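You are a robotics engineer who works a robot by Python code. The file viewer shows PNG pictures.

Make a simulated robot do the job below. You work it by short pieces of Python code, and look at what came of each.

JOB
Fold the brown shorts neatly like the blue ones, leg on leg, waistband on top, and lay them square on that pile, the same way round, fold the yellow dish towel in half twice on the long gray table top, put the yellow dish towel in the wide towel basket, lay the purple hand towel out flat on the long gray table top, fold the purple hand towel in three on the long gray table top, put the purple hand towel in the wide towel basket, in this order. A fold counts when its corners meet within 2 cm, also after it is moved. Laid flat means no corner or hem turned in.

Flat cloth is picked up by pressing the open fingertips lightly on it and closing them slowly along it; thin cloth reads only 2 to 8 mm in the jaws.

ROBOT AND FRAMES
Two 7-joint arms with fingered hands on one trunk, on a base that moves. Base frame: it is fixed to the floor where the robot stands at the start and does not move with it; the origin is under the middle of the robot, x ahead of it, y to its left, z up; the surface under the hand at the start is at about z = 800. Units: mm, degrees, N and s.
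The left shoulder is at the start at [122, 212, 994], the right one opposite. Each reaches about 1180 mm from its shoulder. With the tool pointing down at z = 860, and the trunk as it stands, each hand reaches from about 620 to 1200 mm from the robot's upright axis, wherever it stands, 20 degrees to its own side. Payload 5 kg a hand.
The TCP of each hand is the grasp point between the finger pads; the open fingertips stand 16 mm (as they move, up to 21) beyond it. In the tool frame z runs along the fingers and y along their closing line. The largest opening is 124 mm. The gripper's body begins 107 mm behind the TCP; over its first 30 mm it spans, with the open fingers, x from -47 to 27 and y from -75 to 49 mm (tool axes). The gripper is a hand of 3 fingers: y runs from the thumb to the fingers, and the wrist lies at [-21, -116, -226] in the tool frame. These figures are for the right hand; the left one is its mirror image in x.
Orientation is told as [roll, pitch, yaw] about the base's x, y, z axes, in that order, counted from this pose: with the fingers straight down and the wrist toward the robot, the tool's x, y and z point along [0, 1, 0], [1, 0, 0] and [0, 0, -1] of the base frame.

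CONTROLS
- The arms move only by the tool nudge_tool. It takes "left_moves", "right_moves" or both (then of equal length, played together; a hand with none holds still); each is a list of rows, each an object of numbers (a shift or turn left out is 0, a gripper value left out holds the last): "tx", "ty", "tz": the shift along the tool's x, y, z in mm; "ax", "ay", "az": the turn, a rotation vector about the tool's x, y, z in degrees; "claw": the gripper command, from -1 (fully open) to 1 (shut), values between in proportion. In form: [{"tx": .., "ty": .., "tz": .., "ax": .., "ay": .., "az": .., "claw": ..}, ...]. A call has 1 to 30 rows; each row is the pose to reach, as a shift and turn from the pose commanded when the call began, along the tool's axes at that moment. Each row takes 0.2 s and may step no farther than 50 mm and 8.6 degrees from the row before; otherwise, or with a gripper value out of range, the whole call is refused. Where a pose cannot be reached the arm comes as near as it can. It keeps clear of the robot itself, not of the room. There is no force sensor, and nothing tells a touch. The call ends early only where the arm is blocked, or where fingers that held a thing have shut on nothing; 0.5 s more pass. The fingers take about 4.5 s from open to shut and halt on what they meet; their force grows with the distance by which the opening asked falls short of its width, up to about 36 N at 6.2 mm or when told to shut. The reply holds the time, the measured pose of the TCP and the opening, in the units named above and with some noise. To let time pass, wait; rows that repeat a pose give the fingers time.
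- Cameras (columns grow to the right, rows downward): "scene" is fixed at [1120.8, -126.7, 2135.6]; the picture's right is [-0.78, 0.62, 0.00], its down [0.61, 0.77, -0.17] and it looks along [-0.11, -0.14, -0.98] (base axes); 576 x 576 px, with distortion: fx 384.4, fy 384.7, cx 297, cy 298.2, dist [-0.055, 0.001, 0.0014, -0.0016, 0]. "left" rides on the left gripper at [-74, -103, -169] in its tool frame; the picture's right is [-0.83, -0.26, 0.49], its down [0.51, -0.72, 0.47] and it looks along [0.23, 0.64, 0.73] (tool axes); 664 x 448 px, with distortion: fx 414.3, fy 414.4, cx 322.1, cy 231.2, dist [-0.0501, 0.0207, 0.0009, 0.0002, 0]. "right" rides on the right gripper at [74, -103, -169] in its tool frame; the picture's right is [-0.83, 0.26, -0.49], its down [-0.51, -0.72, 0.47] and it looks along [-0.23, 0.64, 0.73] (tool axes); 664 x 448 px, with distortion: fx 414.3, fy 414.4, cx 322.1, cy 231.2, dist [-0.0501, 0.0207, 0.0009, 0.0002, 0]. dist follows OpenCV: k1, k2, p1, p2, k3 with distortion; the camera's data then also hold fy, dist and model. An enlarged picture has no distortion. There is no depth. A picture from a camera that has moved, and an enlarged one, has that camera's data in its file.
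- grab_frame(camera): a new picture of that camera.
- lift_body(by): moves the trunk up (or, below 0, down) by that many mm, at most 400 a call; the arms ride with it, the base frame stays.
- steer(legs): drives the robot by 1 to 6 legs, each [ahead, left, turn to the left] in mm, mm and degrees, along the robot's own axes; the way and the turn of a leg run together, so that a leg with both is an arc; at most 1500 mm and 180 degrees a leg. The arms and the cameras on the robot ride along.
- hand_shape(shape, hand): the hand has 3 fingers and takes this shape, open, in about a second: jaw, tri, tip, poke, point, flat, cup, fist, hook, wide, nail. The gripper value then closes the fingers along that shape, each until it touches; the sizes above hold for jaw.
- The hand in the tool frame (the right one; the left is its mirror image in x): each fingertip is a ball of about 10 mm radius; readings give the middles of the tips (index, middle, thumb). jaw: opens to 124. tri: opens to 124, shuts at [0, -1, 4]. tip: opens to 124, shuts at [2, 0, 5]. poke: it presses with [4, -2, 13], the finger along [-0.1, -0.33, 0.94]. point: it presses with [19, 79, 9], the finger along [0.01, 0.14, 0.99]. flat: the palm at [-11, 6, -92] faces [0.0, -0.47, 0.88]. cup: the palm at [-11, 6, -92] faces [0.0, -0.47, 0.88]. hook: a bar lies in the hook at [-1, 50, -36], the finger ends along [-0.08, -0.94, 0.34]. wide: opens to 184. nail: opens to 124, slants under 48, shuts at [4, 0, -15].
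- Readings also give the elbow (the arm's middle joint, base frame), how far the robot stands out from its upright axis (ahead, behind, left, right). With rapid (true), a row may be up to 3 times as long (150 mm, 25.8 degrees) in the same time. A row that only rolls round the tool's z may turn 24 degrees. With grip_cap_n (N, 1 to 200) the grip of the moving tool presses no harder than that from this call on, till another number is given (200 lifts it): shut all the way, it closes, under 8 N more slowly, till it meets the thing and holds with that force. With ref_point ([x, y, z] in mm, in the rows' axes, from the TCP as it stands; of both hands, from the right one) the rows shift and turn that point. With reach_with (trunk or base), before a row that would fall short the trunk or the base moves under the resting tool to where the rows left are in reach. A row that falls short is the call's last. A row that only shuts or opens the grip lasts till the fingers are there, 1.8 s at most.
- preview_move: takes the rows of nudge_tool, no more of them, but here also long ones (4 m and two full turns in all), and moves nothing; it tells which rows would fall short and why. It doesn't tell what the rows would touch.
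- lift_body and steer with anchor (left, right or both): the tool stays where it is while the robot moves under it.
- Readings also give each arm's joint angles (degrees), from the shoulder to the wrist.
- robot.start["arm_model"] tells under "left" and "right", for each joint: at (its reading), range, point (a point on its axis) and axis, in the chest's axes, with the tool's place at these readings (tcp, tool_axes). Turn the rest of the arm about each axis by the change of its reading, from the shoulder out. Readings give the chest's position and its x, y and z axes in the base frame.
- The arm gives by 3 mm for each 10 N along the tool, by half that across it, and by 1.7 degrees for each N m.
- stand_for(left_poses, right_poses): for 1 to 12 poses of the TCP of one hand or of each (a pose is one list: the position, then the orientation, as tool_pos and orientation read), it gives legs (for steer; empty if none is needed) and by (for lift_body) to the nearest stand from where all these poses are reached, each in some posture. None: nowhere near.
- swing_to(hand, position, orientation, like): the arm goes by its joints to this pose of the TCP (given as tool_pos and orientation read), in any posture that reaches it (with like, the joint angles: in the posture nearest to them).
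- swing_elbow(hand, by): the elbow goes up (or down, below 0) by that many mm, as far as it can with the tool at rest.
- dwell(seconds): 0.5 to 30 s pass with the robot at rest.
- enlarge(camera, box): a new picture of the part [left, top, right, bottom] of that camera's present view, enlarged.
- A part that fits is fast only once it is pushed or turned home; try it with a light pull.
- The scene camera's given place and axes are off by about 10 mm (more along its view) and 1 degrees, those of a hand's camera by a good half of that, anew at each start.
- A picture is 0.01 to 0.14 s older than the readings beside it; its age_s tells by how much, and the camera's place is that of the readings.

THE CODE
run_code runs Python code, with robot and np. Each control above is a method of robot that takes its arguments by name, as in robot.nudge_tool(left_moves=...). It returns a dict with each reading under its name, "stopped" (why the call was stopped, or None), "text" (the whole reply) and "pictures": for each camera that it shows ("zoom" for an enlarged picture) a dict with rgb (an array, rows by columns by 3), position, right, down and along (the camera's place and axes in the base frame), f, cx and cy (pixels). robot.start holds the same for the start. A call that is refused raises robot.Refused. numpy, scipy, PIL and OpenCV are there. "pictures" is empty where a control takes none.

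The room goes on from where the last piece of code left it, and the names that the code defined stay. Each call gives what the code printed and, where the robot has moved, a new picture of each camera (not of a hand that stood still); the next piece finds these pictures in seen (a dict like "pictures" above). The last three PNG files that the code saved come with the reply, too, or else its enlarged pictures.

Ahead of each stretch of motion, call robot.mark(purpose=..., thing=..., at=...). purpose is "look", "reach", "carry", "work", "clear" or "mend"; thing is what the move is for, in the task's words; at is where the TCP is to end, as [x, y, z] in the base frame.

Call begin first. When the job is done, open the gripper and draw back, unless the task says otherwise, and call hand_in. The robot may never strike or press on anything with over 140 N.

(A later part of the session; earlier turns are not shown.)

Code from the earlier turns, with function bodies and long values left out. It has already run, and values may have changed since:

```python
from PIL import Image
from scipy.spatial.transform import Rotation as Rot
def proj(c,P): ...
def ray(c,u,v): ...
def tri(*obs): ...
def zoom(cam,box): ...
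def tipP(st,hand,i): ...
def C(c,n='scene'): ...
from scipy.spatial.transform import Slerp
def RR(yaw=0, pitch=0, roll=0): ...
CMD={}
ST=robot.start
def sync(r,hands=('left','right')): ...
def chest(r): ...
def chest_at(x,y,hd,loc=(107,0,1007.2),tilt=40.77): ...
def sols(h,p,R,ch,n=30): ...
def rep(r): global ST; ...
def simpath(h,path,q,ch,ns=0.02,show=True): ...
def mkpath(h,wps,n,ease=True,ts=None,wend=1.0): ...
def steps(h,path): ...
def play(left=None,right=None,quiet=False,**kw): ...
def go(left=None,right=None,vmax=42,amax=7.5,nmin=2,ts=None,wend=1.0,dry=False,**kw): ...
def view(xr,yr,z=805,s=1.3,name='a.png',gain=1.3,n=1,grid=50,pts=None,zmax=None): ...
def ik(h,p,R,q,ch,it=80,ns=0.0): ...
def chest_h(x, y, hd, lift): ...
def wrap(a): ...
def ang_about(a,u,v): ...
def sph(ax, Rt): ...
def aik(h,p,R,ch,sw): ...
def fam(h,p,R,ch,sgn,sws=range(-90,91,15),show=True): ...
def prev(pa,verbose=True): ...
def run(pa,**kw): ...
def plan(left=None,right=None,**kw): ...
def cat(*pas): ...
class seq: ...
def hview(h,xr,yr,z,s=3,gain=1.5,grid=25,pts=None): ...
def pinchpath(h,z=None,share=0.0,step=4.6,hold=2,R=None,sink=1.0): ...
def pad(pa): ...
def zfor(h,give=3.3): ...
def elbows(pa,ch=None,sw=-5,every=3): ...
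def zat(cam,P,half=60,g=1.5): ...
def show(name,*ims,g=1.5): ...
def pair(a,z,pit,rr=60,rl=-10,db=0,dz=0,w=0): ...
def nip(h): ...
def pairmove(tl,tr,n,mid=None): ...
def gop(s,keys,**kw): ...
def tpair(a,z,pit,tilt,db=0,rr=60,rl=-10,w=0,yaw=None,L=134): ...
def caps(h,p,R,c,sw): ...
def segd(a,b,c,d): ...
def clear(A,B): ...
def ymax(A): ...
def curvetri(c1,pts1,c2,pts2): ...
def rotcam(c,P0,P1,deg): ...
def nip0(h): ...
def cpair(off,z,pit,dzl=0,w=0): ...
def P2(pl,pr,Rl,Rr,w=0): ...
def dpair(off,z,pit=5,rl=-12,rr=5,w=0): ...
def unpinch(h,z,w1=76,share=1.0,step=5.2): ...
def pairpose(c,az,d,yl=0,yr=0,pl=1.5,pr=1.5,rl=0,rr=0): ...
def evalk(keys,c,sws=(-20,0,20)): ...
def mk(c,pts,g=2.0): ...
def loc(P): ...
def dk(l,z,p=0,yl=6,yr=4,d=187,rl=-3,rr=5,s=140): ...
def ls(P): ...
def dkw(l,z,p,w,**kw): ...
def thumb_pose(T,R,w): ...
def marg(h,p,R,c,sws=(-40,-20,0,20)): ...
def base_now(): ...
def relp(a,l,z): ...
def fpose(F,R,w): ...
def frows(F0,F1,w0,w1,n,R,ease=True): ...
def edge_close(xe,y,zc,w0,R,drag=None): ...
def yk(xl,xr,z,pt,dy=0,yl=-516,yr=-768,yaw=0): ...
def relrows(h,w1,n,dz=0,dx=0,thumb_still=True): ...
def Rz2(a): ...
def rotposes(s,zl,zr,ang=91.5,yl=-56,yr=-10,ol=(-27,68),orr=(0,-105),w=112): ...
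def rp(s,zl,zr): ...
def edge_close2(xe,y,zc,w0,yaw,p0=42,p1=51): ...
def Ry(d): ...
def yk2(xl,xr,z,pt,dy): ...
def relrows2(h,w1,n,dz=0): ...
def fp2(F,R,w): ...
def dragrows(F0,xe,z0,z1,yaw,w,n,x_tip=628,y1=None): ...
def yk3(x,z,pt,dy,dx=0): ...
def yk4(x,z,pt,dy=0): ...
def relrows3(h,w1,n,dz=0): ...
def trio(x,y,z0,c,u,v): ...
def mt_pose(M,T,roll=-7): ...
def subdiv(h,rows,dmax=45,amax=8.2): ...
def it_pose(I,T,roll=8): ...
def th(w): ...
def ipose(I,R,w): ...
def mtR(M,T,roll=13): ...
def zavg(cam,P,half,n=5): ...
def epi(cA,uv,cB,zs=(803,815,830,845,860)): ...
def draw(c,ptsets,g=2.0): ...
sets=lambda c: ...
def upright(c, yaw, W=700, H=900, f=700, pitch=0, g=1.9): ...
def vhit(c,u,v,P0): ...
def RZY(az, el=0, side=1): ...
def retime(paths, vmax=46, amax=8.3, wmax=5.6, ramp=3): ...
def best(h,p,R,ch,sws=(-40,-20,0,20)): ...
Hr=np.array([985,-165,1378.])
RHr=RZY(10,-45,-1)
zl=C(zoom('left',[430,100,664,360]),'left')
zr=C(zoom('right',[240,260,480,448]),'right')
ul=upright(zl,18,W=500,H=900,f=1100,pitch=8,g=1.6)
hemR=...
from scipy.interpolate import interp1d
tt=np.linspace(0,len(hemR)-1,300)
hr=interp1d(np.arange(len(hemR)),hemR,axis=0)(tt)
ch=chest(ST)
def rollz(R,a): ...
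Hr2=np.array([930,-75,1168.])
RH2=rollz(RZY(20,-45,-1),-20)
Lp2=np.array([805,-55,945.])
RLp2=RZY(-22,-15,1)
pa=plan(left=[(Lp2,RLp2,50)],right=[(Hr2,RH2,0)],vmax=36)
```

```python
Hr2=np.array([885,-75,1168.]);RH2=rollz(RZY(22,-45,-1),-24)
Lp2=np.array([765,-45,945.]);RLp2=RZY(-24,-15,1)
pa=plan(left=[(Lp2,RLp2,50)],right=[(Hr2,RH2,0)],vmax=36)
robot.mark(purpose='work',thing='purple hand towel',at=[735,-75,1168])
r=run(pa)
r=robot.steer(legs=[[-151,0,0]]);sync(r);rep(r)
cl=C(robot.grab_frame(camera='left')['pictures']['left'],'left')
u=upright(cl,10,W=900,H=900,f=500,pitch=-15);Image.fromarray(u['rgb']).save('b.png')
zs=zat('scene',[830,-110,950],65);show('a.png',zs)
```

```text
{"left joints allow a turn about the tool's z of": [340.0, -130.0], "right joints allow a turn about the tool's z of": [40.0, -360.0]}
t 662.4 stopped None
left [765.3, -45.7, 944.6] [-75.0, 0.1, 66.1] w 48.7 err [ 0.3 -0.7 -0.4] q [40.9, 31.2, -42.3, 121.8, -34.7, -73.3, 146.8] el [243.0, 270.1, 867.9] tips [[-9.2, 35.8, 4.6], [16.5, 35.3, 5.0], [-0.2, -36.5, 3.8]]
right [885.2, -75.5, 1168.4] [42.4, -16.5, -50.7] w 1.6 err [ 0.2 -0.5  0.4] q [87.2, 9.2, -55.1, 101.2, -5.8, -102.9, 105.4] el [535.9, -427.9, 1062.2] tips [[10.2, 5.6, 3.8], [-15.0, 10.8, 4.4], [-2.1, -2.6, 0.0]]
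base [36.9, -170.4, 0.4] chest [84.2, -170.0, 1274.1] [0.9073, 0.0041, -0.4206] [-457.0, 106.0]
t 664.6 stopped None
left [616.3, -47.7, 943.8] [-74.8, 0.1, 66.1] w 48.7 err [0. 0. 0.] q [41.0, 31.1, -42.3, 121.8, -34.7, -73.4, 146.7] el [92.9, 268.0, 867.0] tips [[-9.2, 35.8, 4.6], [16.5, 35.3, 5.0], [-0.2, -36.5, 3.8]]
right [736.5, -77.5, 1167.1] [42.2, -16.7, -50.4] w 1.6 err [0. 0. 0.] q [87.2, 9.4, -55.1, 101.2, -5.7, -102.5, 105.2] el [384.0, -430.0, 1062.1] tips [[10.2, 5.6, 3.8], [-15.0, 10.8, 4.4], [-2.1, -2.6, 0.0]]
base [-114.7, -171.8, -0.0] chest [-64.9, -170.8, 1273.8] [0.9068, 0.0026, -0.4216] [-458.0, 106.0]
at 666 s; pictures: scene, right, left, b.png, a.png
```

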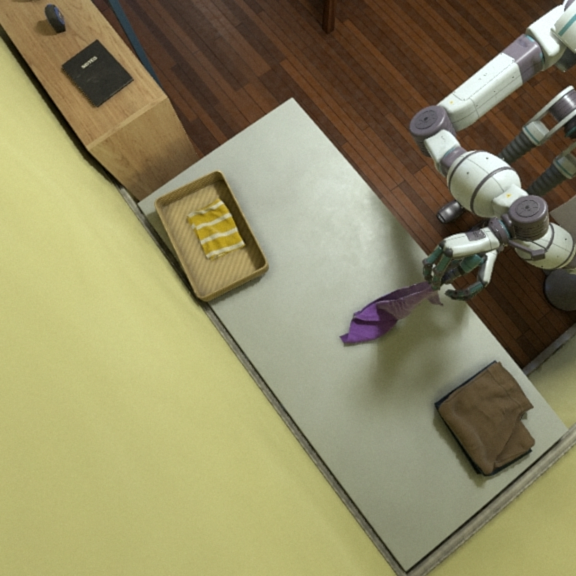

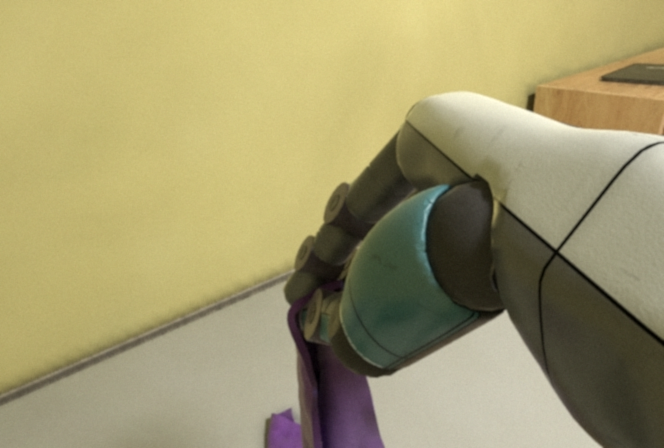

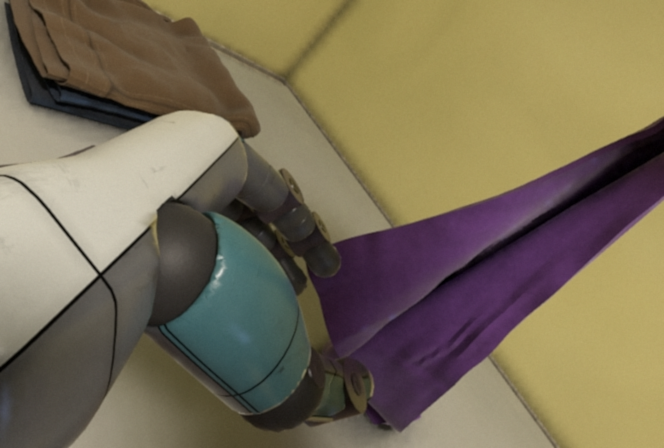

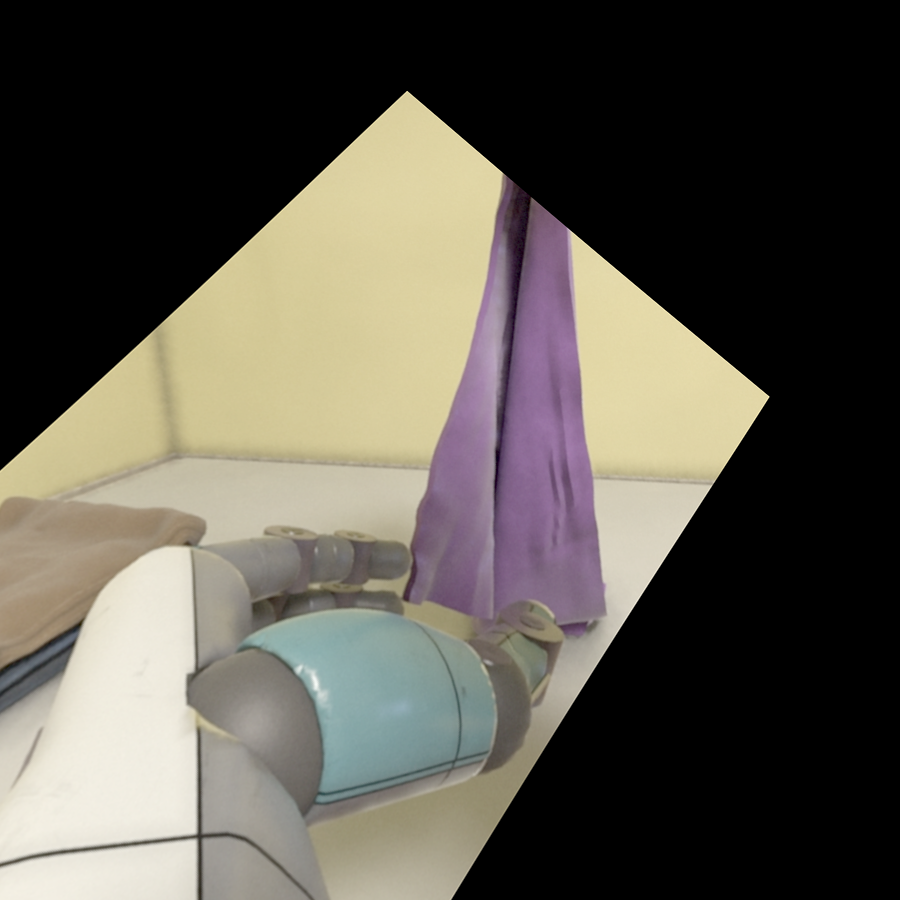

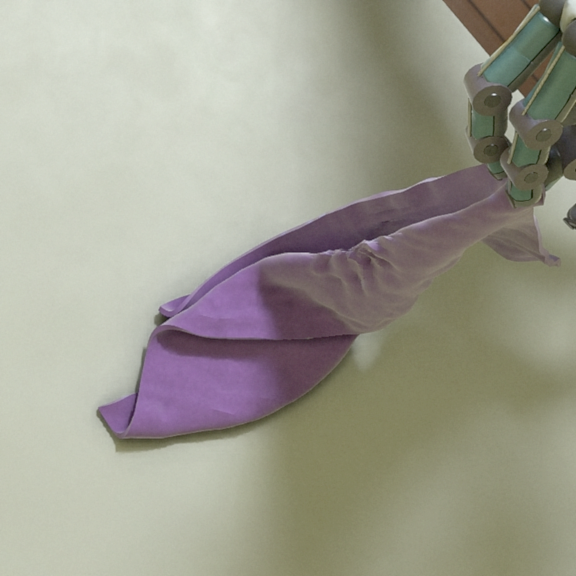

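```python
zs=zavg('scene',[730,-40,920],26,3)
zl=C(zoom('left',[280,180,430,340]),'left')
show('a.png',zs,zl,g=1.9)
cl=C(robot.grab_frame(camera='left')['pictures']['left'],'left')
print(cl['position'])
```

```text
[ 434.22  -79.28 1060.94]
at 667 s; pictures: a.png
```

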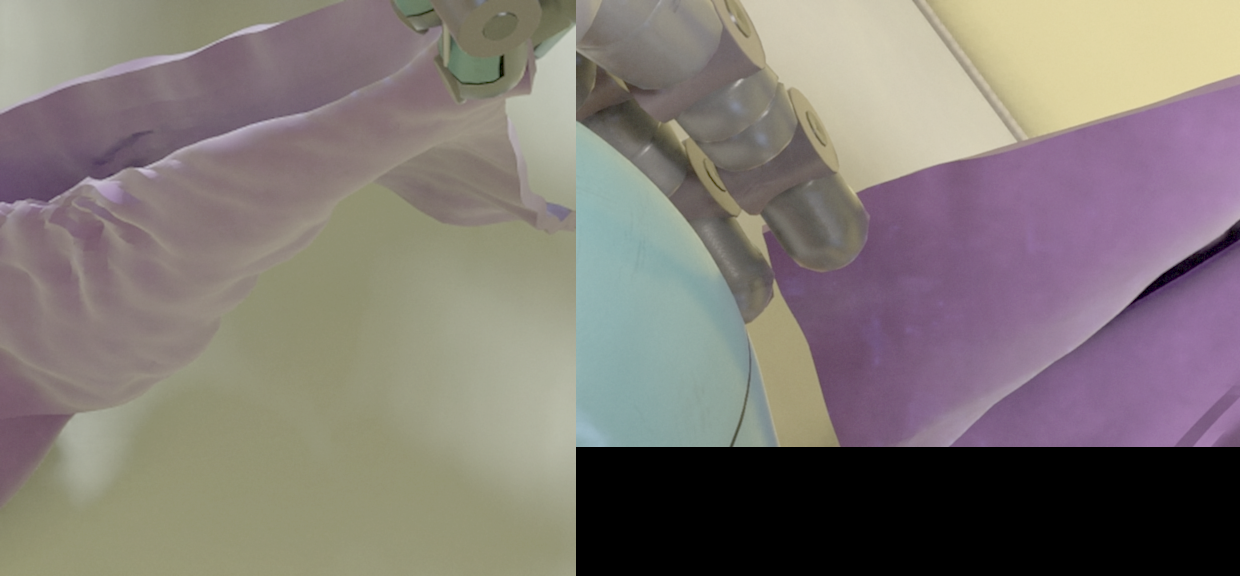

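```python
zs2=zavg('scene',[700,-20,920],18,3);show('a.png',zs2,g=1.9)
Dp,res=tri((zs,580,218),(zl,763-576,233));print(Dp,res,np.linalg.norm(Dp-CMD['right'][0]),proj(zs2,Dp))
eS=np.array([(580,228),(545,228),(520,219),(490,224),(455,224),(420,209),(380,180)],float);tt=np.linspace(0,len(eS)-1,200);es=interp1d(np.arange(len(eS)),eS,axis=0)(tt)
for u_,v_ in [(198,280),(230,345),(245,395),(262,445)]:
    rs=[tri((zl,u_,v_),(zs,a,b)) for a,b in es];k=int(np.argmin([x[1][0] for x in rs]));print((u_,v_),rs[k][0].round(),rs[k][1],es[k].round())
```

```text
[653.84  -3.93 928.66] [1.3, 1.3] 262.860391207706 [515.91 214.01]
(198, 280) [662. -10. 920.] [0.0, 0.0] [537. 225.]
(230, 345) [676. -24. 909.] [0.1, 0.1] [456. 224.]
(245, 395) [679. -36. 902.] [0.1, 0.1] [414. 204.]
(262, 445) [681. -48. 898.] [0.5, 0.5] [380. 180.]
at 667 s; pictures: a.png
```

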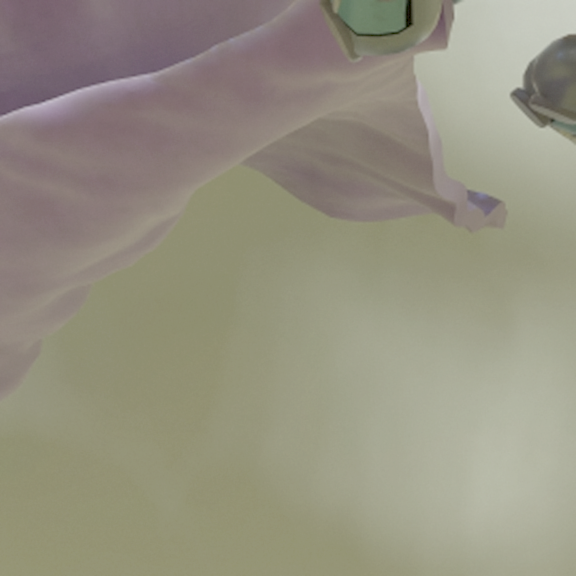

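```python
Rg=RZY(-40,-14,1);Pg=np.array([672,-21,937.])
L=[([606,-15,949],RZY(-32,-15,1),50),(Pg-Rg[:,2]*58,RZY(-39,-14,1),46),(Pg,Rg,36)]
pa=plan(left=L,vmax=24,nmin=7);print(len(pa['left']))
robot.mark(purpose='reach',thing='second corner of the purple hand towel',at=[round(v) for v in Pg])
r=run(pa)
zl=zavg('left',Pg,70,2);zs=zavg('scene',[690,-20,920],22,2);show('a.png',zs,zl,g=1.9)
```

```text
8
{"left joints allow a turn about the tool's z of": [60.0, -130.0]}
t 668.9 stopped None
left [670.7, -20.5, 938.2] [-76.1, 0.1, 49.8] w 33.8 err [-1.3  0.5  1.2] q [45.3, 41.3, -40.8, 114.8, -21.0, -48.9, 148.1] el [106.1, 339.1, 922.9] tips [[-7.8, 25.5, 4.0], [15.9, 27.4, 4.7], [-0.4, -26.1, 3.2]]
right [735.5, -77.4, 1168.1] [42.3, -16.7, -50.4] w 1.6 err [-1.   0.1  1. ] q [87.2, 9.3, -55.1, 101.2, -5.7, -102.6, 105.2] el [384.0, -430.0, 1062.1] tips [[10.2, 5.6, 3.8], [-15.0, 10.8, 4.4], [-2.1, -2.6, 0.0]]
base [-114.8, -171.8, -0.0] chest [-66.4, -170.7, 1273.7] [0.9069, 0.0026, -0.4213] [-458.0, 106.0]
at 671 s; pictures: scene, left, a.png
```

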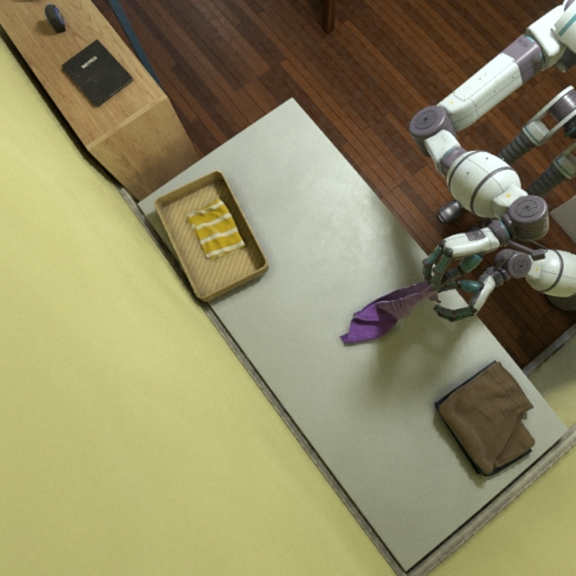

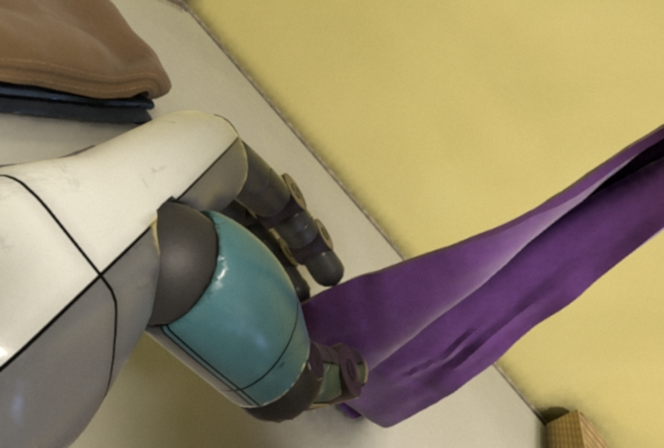

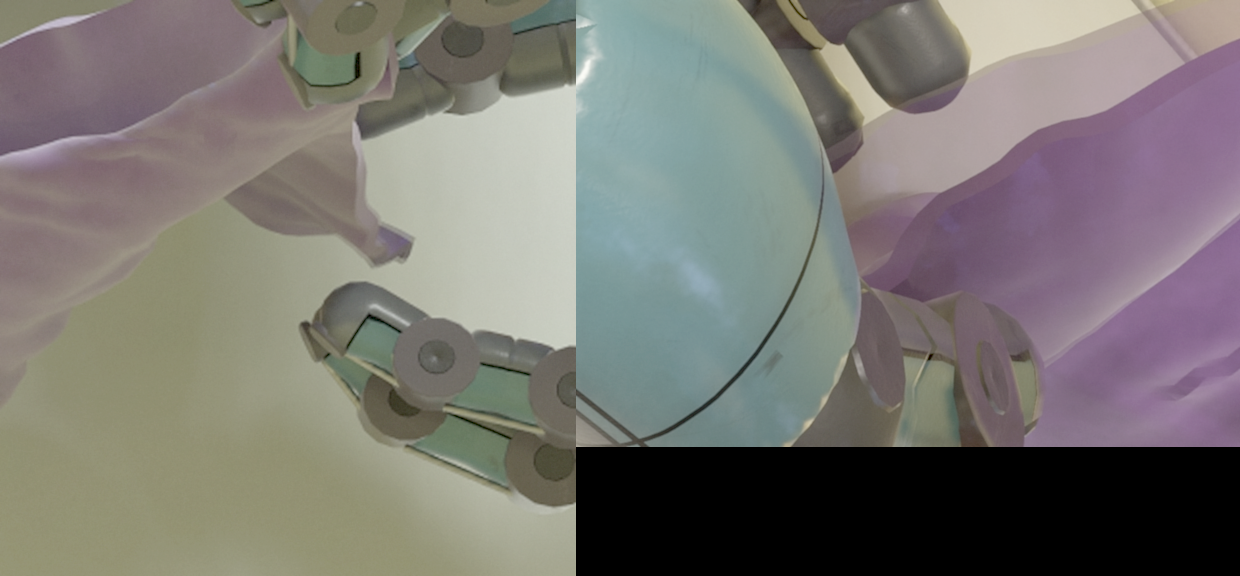

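```python
zl=zat('left',Pg,70);zs=zavg('scene',[680,-20,920],22,2);show('a.png',zs,zl,g=1.9)
print([proj(zs,tipP(ST,'left',i)).round() for i in range(3)],proj(zs,Dp),proj(zl,Dp))
```

```text
[array([332., 356.]), array([320., 377.]), array([327., 151.])] [427.44 273.22] [184.96 213.74]
at 671 s; pictures: a.png
```

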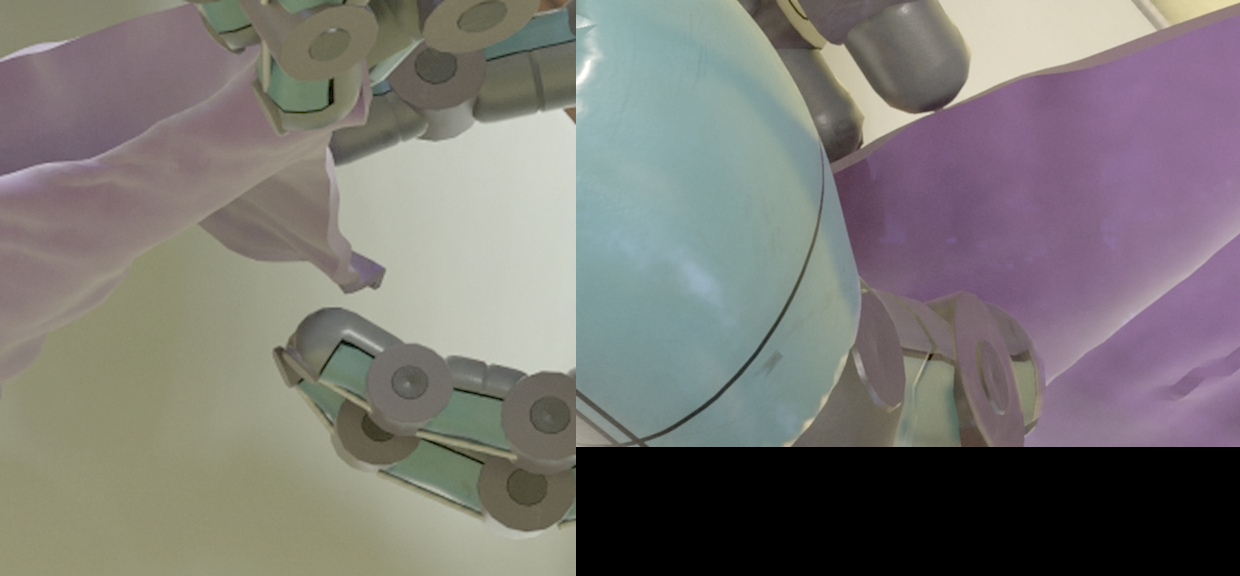

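```python
p,R,w=CMD['left']
ws=[30.5,25,19.5,14,8.5,3,0,0]
rows=[(p+(R[:,2]*9+R[:,0]*2)*min(1,(i+1)/2),R,w_) for i,w_ in enumerate(ws)]
r=play(left=rows)
zl=zat('left',Pg,70);zs=zavg('scene',[680,-20,920],22,2);show('a.png',zs,zl,g=1.9)
```

```text
{"left joints allow a turn about the tool's z of": [60.0, -130.0]}
t 673.7 stopped None
left [676.9, -25.9, 933.9] [-76.1, 0.1, 49.8] w 1.9 err [-1.4  0.4  1. ] q [45.6, 40.2, -40.9, 113.6, -21.4, -48.6, 147.8] el [110.1, 332.0, 919.0] tips [[-9.0, 11.4, 5.1], [15.2, 4.2, 1.3], [-0.5, -6.2, 1.1]]
right [735.5, -77.5, 1168.0] [42.3, -16.7, -50.4] w 1.6 err [-1.   0.   0.9] q [87.2, 9.3, -55.1, 101.2, -5.7, -102.6, 105.2] el [384.0, -430.0, 1062.1] tips [[10.2, 5.6, 3.8], [-15.0, 10.8, 4.4], [-2.1, -2.6, 0.0]]
base [-114.8, -171.8, -0.0] chest [-66.4, -170.7, 1273.7] [0.9069, 0.0025, -0.4213] [-458.0, 106.0]
at 674 s; pictures: scene, left, a.png
```

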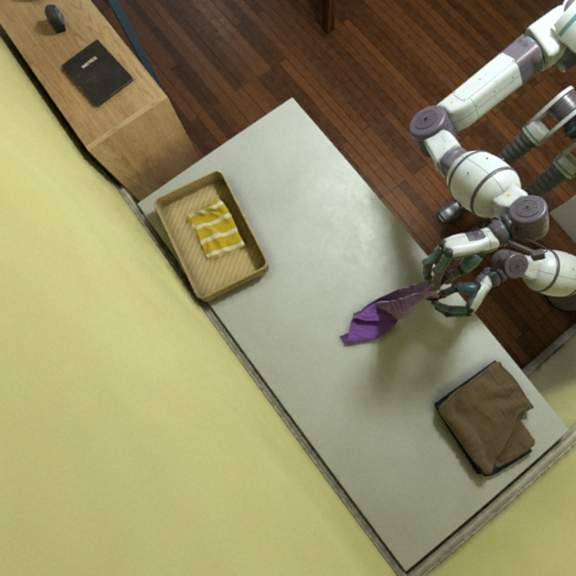

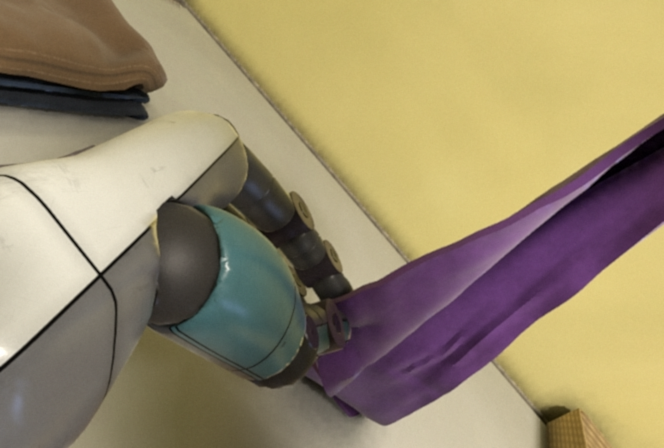

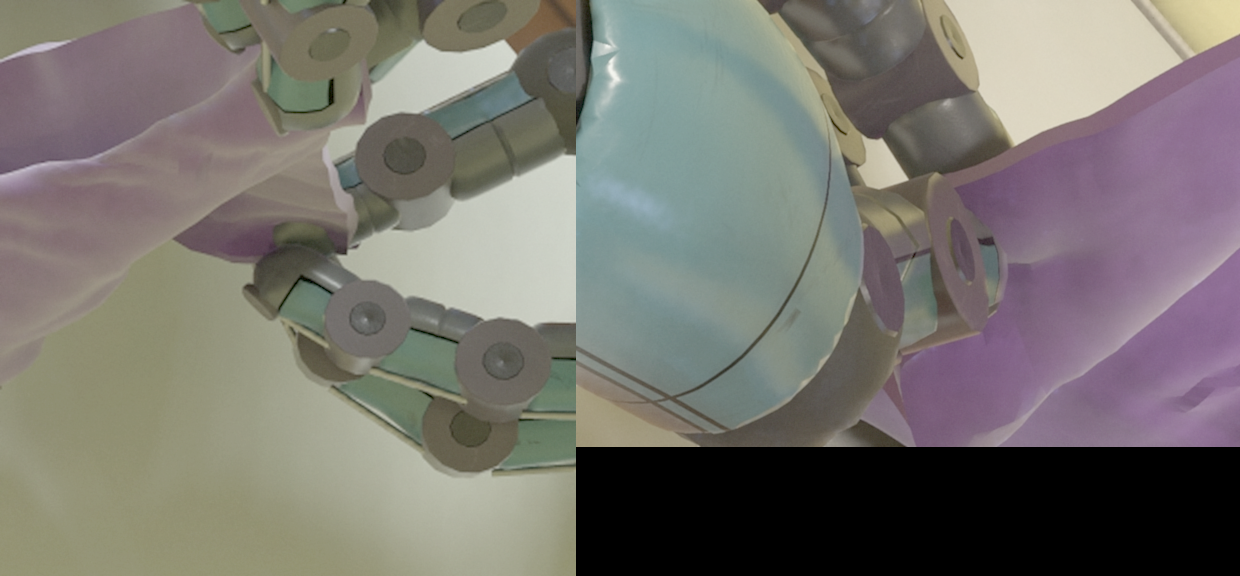

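```python
pl,Rl,_=CMD['left'];pr,Rr0,_=CMD['right']
c0=(pl+pr)/2;d0=(pl-pr);l0=np.linalg.norm(d0);d0/=l0;c1=np.array([1030,-172,1295.]);d1=np.array([0,1.,0])
RLs=RR(0,58,-20);RRs=RR(0,58,40)
om=np.arccos(d0@d1);dense={'left':[],'right':[]}
sl=Slerp([0,1],Rot.from_matrix([Rl,RLs]));sr=Slerp([0,1],Rot.from_matrix([Rr0,RRs]))
for t in np.linspace(0,1,121)[1:]:
    a=min(1,t/0.9);d=(np.sin((1-a)*om)*d0+np.sin(a*om)*d1)/np.sin(om)
    c=c0+(c1-c0)*np.array([t**1.15,t,t**0.9]);l=np.interp(t,[0,0.2,0.8,1],[l0,236,236,243])
    dense['left'].append((c+d*l/2,sl(a).as_matrix(),0.));dense['right'].append((c-d*l/2,sr(a).as_matrix(),0.))
pa=retime(dense,vmax=36,amax=7,ramp=3);print(len(pa['left']))
ch=chest(ST);prev(pa);elbows(pa,sw=-20)
print(evalk([((a[0],a[1]),(b[0],b[1])) for a,b in zip(pa['left'][::3]+[pa['left'][-1]],pa['right'][::3]+[pa['right'][-1]])],ch,sws=(-20,)))
print(Rot.from_matrix(Rl.T@RLs).as_rotvec(degrees=True),Rot.from_matrix(Rr0.T@RRs).as_rotvec(degrees=True))
```

```text
17
17 rows: every row is in reach
left (margin, elbow y) [(9, 378), (26, 376), (42, 362), (52, 336), (58, 293), (49, 229), (48, 218)]
right (margin, elbow y) [(14, -489), (33, -559), (47, -610), (57, -628), (55, -612), (-8, -555), (-7, -543)]
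[(9, 14, 137, 448, 378), (26, 33, 129, 446, 376), (42, 47, 161, 432, 362), (52, 57, 165, 406, 336), (58, 55, 165, 363, 293), (49, -8, 172, 299, 229), (48, -7, 172, 288, 218)]
[-2.38 23.54 70.63] [ -2.17  29.19 -56.07]
at 674 s; pictures: scene
```

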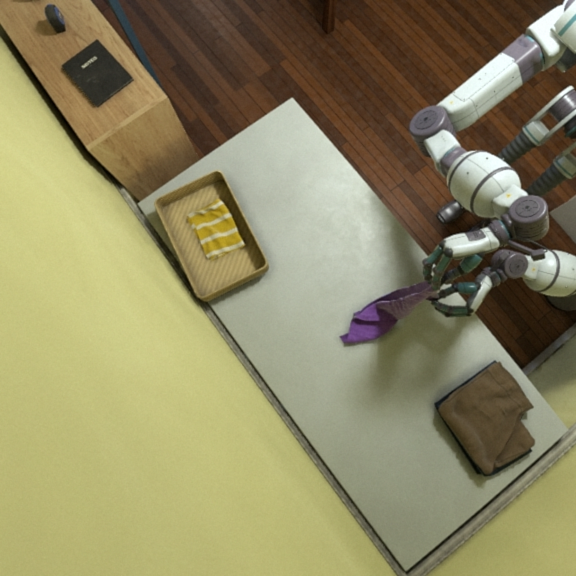

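```python
def spreadpath(RLs,RRs):
    dense={'left':[],'right':[]}
    sl=Slerp([0,1],Rot.from_matrix([Rl,RLs]));sr=Slerp([0,1],Rot.from_matrix([Rr0,RRs]))
    for t in np.linspace(0,1,121)[1:]:
        a=min(1,t/0.9);d=(np.sin((1-a)*om)*d0+np.sin(a*om)*d1)/np.sin(om)
        c=c0+(c1-c0)*np.array([t**1.15,t,t**0.9]);l=np.interp(t,[0,0.2,0.8,1],[l0,236,236,243])
        dense['left'].append((c+d*l/2,sl(a).as_matrix(),0.));dense['right'].append((c-d*l/2,sr(a).as_matrix(),0.))
    return retime(dense,vmax=36,amax=7,ramp=3)
for pt,ro in [(58,28),(48,30),(45,35),(40,35)]:
    print(pt,ro,marg('right',[1030,-293,1295],RR(0,pt,ro),ch),marg('left',[1030,-50,1295],RR(0,pt,-20),ch),marg('right',[575,-293,828],RR(0,pt,ro),ch))
```

```text
58 28 [(-40, 44, -11), (-20, 49, -3), (0, 2, -6), (20, 2, -15)] [(-40, 43, -16), (-20, 48, -12), (0, 50, -13), (20, 21, -17)] [(-40, 31, -15), (-20, 31, -32), (0, 27, -49), (20, 21, -65)]
48 30 [(-40, 43, -21), (-20, 47, -13), (0, 47, -4), (20, 34, -4)] [(-40, 42, -26), (-20, 47, -20), (0, 49, -14), (20, 34, -10)] [(-40, 31, -12), (-20, 31, -26), (0, 31, -41), (20, 20, -56)]
45 35 [(-40, 42, -24), (-20, 42, -16), (0, 21, -9), (20, 12, -9)] [(-40, 42, -29), (-20, 46, -22), (0, 48, -15), (20, 35, -9)] [(-40, 32, -7), (-20, 32, -19), (0, 23, -35), (20, 13, -51)]
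40 35 [(-40, 40, -29), (-20, 40, -21), (0, 34, -14), (20, -13, -11)] [(-40, 41, -34), (-20, 45, -27), (0, 46, -19), (20, 35, -11)] [(-40, 31, -12), (-20, 31, -19), (0, 28, -32), (20, 14, -47)]
at 674 s; pictures: none, as the robot has not moved
```

```python
RLs=RR(0,46,-18);RRs=RR(0,46,30)
pa=spreadpath(RLs,RRs);print(len(pa['left']))
robot.mark(purpose='work',thing='purple hand towel',at=[1030,-293,1295])
r=run(pa);r=robot.dwell(seconds=1.0)
zs=zat('scene',[1030,-172,1100],75);show('a.png',zs)
```

```text
17
{"left joints allow a turn about the tool's z of": [10.0, -90.0], "right joints allow a turn about the tool's z of": [0.0, 0.0]}
t 677.8 stopped None
left [1028.3, -50.0, 1296.7] [-18.4, -45.9, 0.2] w 0.0 err [-1.7  0.5  1.7] q [120.0, 25.7, -87.7, 54.0, 41.5, -18.2, 62.3] el [395.0, 216.8, 1307.0] tips [[-7.1, 12.3, 4.3], [15.6, 4.8, 1.2], [-0.6, -5.9, 2.3]]
right [1028.8, -293.5, 1296.1] [30.4, -46.0, -0.3] w 1.0 err [-1.2  0.   1.1] q [116.4, 26.1, -81.5, 48.7, 90.8, -10.4, 14.8] el [398.1, -560.0, 1282.9] tips [[10.5, 4.9, 4.4], [-15.0, 10.8, 4.4], [-4.1, -3.0, -0.5]]
base [-114.8, -171.8, -0.0] chest [-66.6, -170.7, 1274.4] [0.9074, 0.0025, -0.4202] [-458.0, 106.0]
at 680 s; pictures: scene, right, left, a.png
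```

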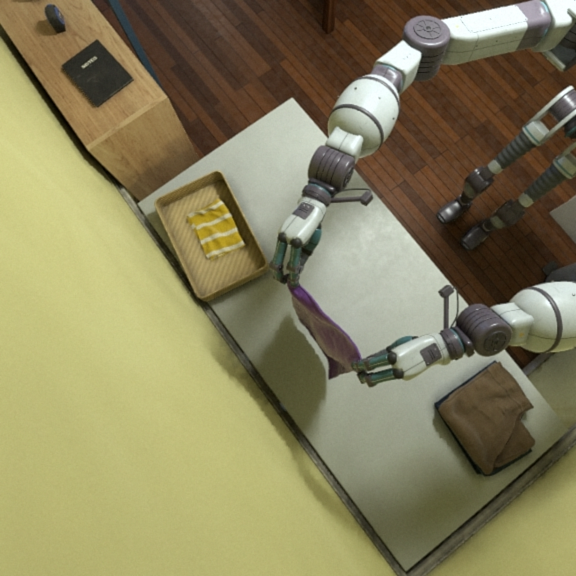

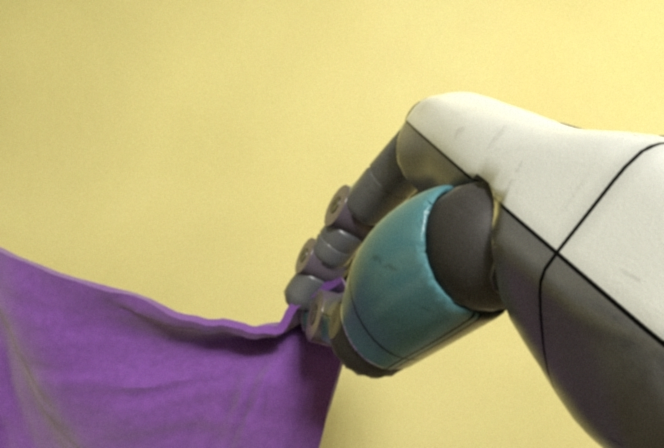

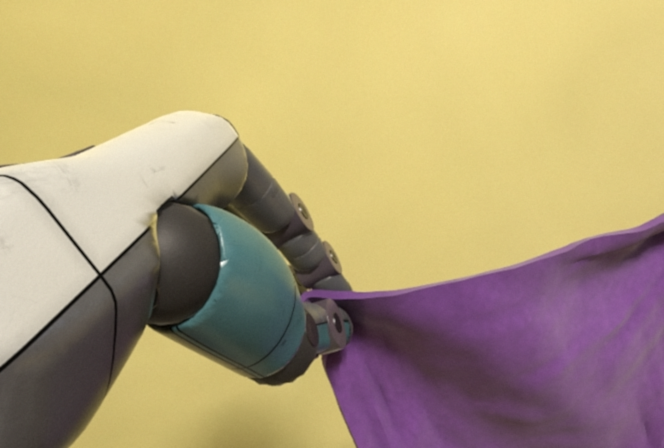

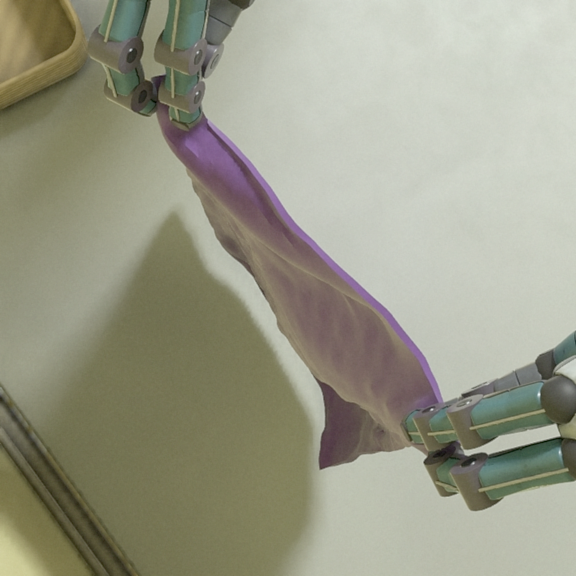

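```python
W=[(1016,1240,246,46),(975,1212,248,46),(900,1146,248,46),(750,1004,248,45),(640,892,248,43),(577,831,248,42)]
L=[([x,-172+l/2,z+1.5],RR(0,pt,-18),0) for x,z,l,pt in W];Rr=[([x,-172-l/2,z-1.5],RR(0,pt,30),0) for x,z,l,pt in W]
dense={'left':mkpath('left',L,150,ease=False),'right':mkpath('right',Rr,150,ease=False)}
pa=retime(dense,vmax=32,amax=7,ramp=3);print(len(pa['left']));elbows(pa,sw=-10)
robot.mark(purpose='carry',thing='purple hand towel',at=[577,-296,830])
r=run(pa)
zz=view((480,1080),(-420,80),z=806,s=1.5,gain=1.6,n=2)
```

```text
23
left (margin, elbow y) [(48, 214), (54, 263), (60, 316), (48, 352), (39, 377), (32, 394), (28, 404), (26, 409), (26, 410)]
right (margin, elbow y) [(46, -559), (55, -610), (63, -667), (52, -704), (43, -730), (36, -746), (32, -756), (30, -759), (30, -760)]
{"left joints allow a turn about the tool's z of": [300.0, -130.0], "right joints allow a turn about the tool's z of": [150.0, -280.0]}
t 685.4 stopped None
left [576.1, -47.7, 833.1] [-18.1, -42.2, 0.3] w 0.0 err [-0.9  0.3  0.6] q [52.5, 52.9, -64.7, 118.3, -38.2, -45.0, 105.4] el [109.0, 404.1, 994.1] tips [[-7.1, 12.3, 4.3], [15.6, 4.8, 1.2], [-0.6, -5.9, 2.3]]
right [576.5, -295.7, 830.5] [30.1, -42.0, 0.1] w 1.0 err [-0.5  0.3  1. ] q [25.3, 36.7, -24.6, 114.1, -4.7, -15.8, 60.1] el [-11.9, -656.0, 873.1] tips [[10.5, 4.9, 4.4], [-15.0, 10.8, 4.4], [-4.1, -3.0, -0.5]]
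base [-114.8, -171.9, -0.0] chest [-66.3, -170.8, 1273.5] [0.9069, 0.0027, -0.4213] [-458.0, 106.0]
at 686 s; pictures: scene, right, left, a.png
```

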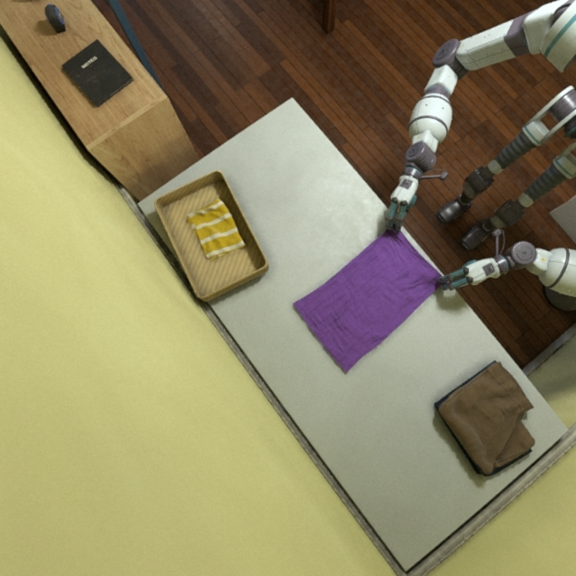

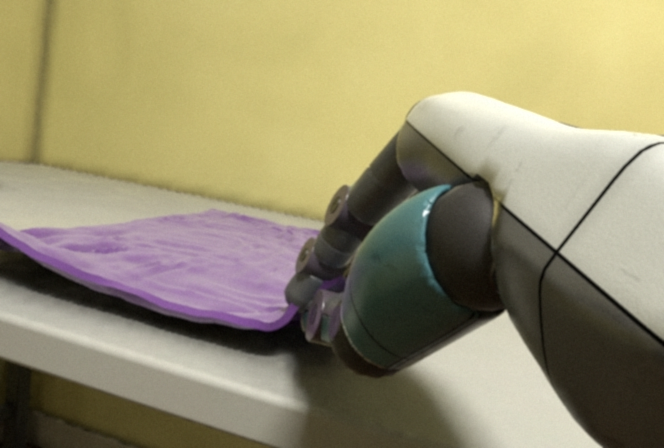

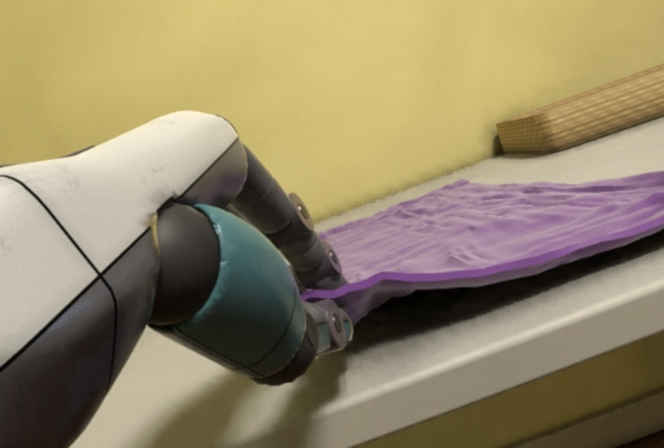

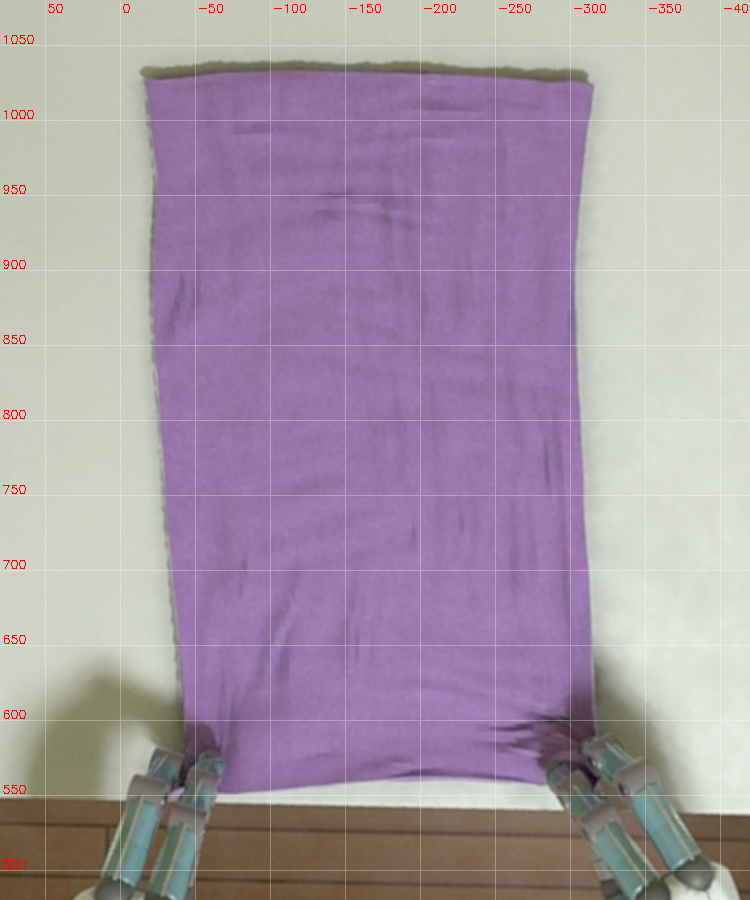

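```python
z1=zavg('scene',[1025,-20,806],14,4);z2=zavg('scene',[1022,-312,806],14,4)
show('a.png',z1,z2,g=1.5)
z3=zat('right',[1025,-20,806],35);z4=zat('left',[1022,-312,806],35);show('b.png',z3,z4,g=1.5)
```

```text
at 686 s; pictures: a.png, b.png
```

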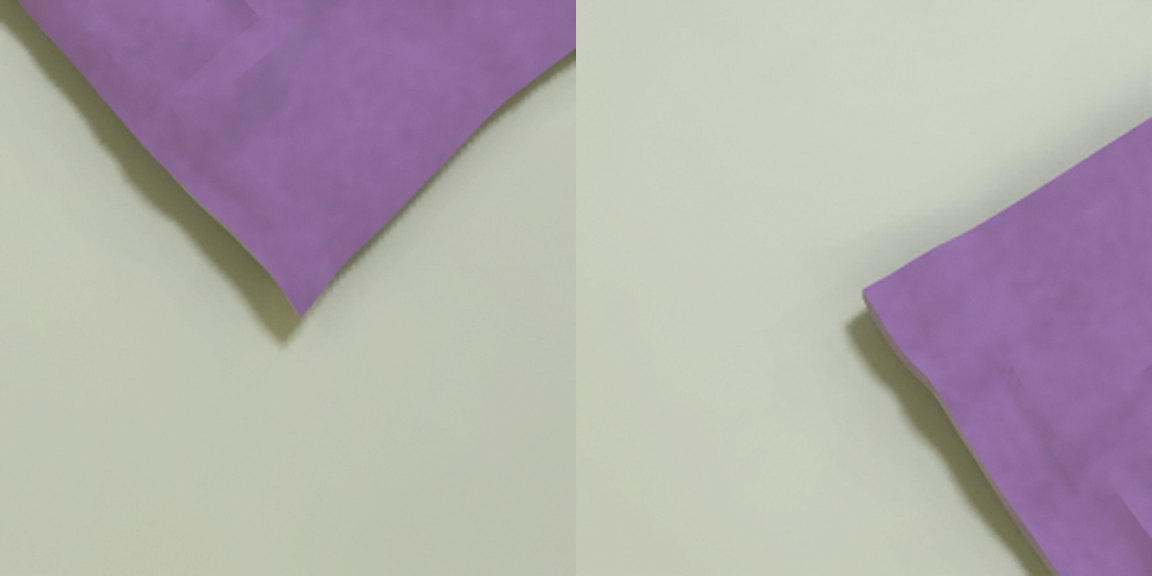

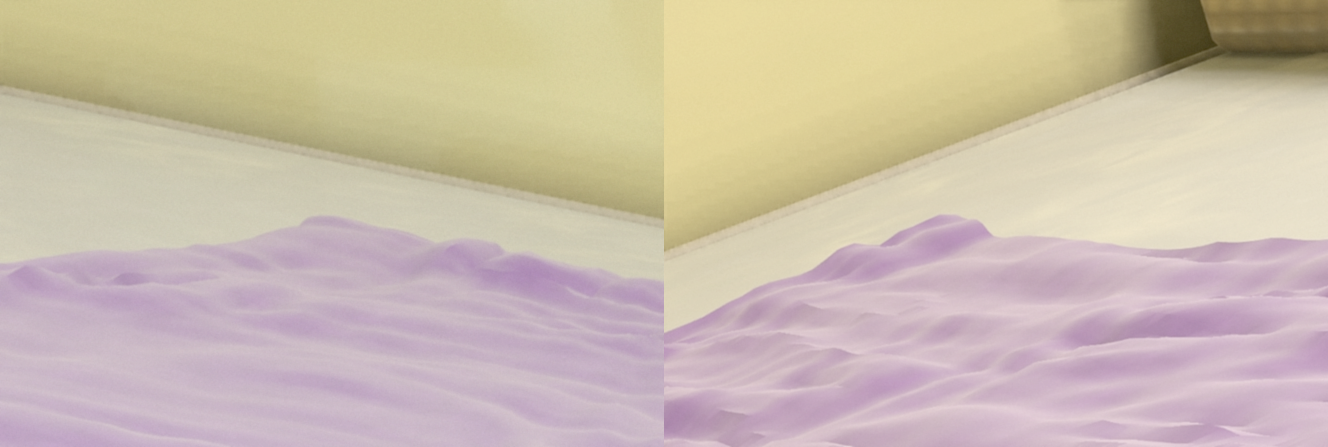

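```python
rows={}
for h,sg in (('left',1),('right',-1)):
    p,R,_=CMD[h];T=p+R@np.array([0,-10.5,3.5])+np.array([0,sg*4,-1.]);o=[]
    o.append(thumb_pose(T-np.array([0,sg*2,0]),R,0));o.append(thumb_pose(T,R,0))
    for w in (5.5,11,16.5,22): o.append(thumb_pose(T,R,w))
    Rn=RR(0,44,0);sl=Slerp([0,1],Rot.from_matrix([R,Rn]))
    for dx,dy,dz,w,a in [(-5,1,0,27,0),(-15,3,0,32.5,0),(-29,5,0,38,0.05),(-44,5,2,43.5,0.25),(-55,4,6,49,0.48),(-60,2,10,54.5,0.7),(-62,0,12,60,0.88),(-62,0,13,65.5,1)]:
        o.append(thumb_pose(T+np.array([dx,sg*dy,dz]),sl(a).as_matrix(),w))
    rows[h]=o;print(h,o[-1][0].round(),steps(h,o))
robot.mark(purpose='clear',thing='purple hand towel',at=[round(v) for v in rows['right'][-1][0]])
r=run(rows);r=robot.dwell(seconds=1.0)
zz=view((480,1080),(-420,80),z=806,s=1.5,gain=1.6,n=2)
```

```text
left [538. -45. 868.] (np.float64(13.77368363872251), np.float64(4.1652679091616776))
right [ 538. -298.  865.] (np.float64(13.860177746334179), np.float64(6.914965176370276))
{"left joints allow a turn about the tool's z of": [310.0, -150.0], "right joints allow a turn about the tool's z of": [90.0, -310.0]}
t 689.0 stopped None
left [536.9, -44.7, 868.1] [0.2, -43.9, -0.1] w 56.8 err [-1.2  0.4  0.5] q [53.4, 49.4, -67.9, 127.5, -36.5, -70.3, 86.6] el [123.1, 383.0, 976.1] tips [[-8.2, 39.8, 4.9], [15.7, 39.5, 5.1], [0.8, -40.8, 2.8]]
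right [537.6, -298.3, 865.7] [0.1, -43.9, -0.1] w 57.1 err [-0.3 -0.1  0.9] q [19.5, 22.3, -23.9, 127.3, -32.3, -45.9, 47.7] el [-57.1, -551.1, 817.0] tips [[8.4, 40.0, 4.9], [-16.7, 39.4, 5.4], [0.3, -41.0, 3.4]]
base [-114.8, -171.8, -0.0] chest [-66.5, -170.7, 1274.1] [0.9073, 0.0025, -0.4204] [-458.0, 106.0]
at 690 s; pictures: scene, right, left, a.png
```

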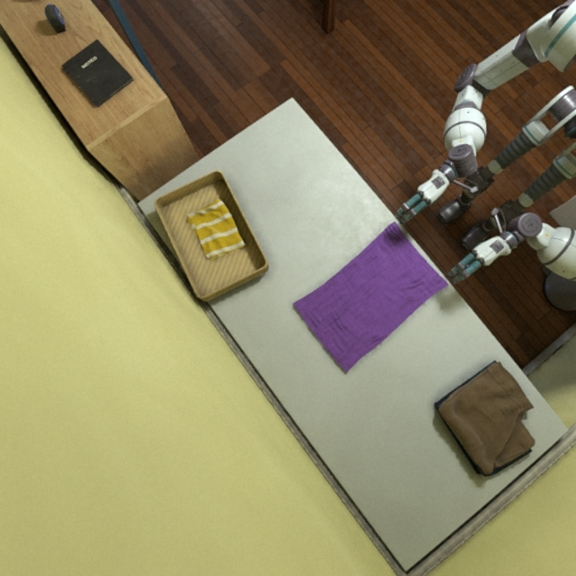

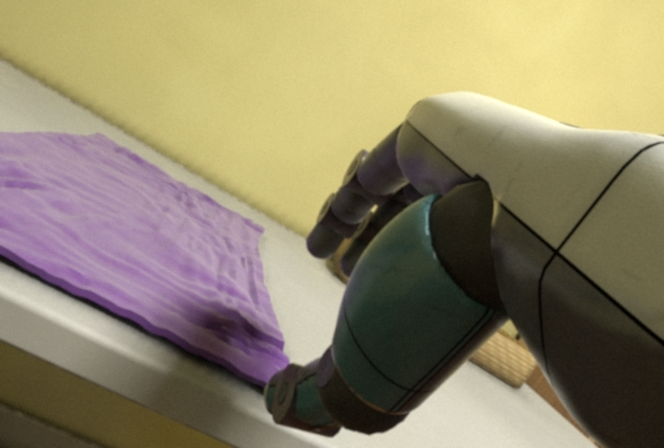

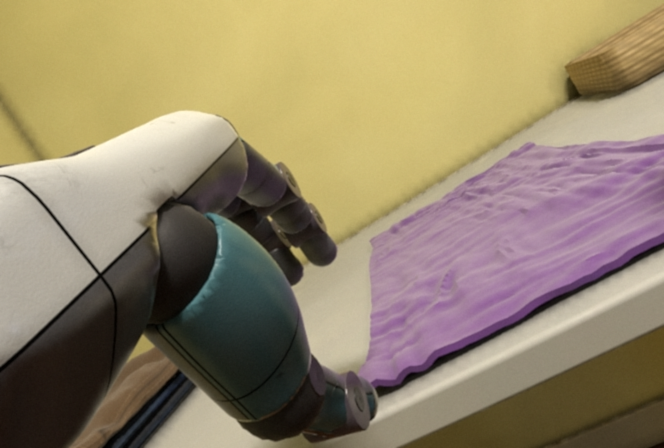

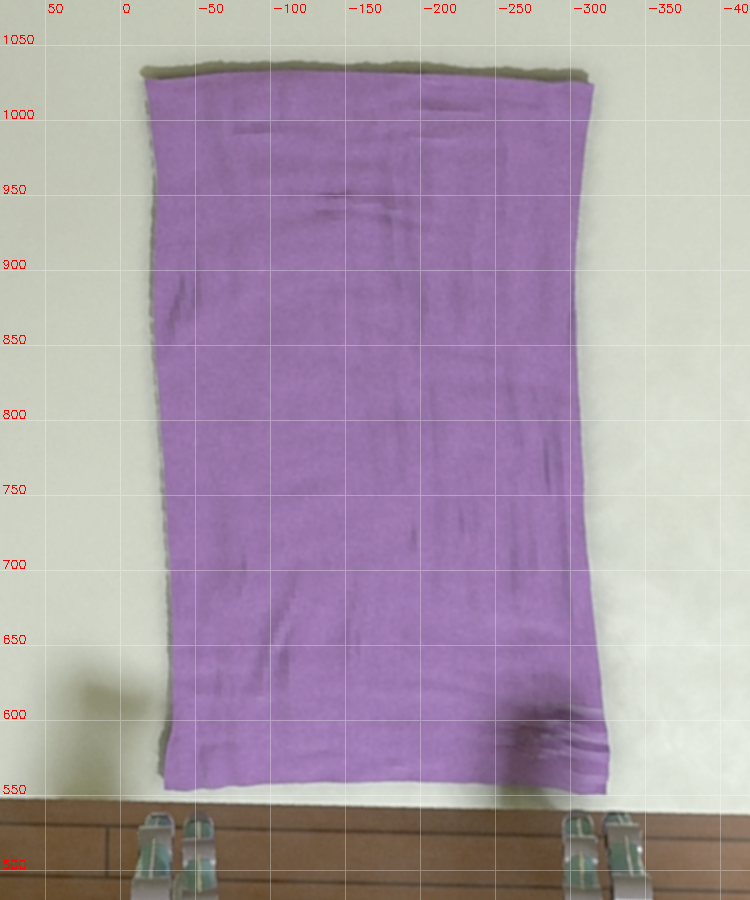

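```python
z1=zavg('scene',[570,-45,806],14,4);z2=zavg('scene',[570,-305,806],14,4)
show('a.png',z1,z2,g=1.6)
z3=zat('left',[570,-55,806],60);z4=zat('right',[575,-295,806],60);show('b.png',z3,z4,g=1.6)
```

```text
at 690 s; pictures: a.png, b.png
```

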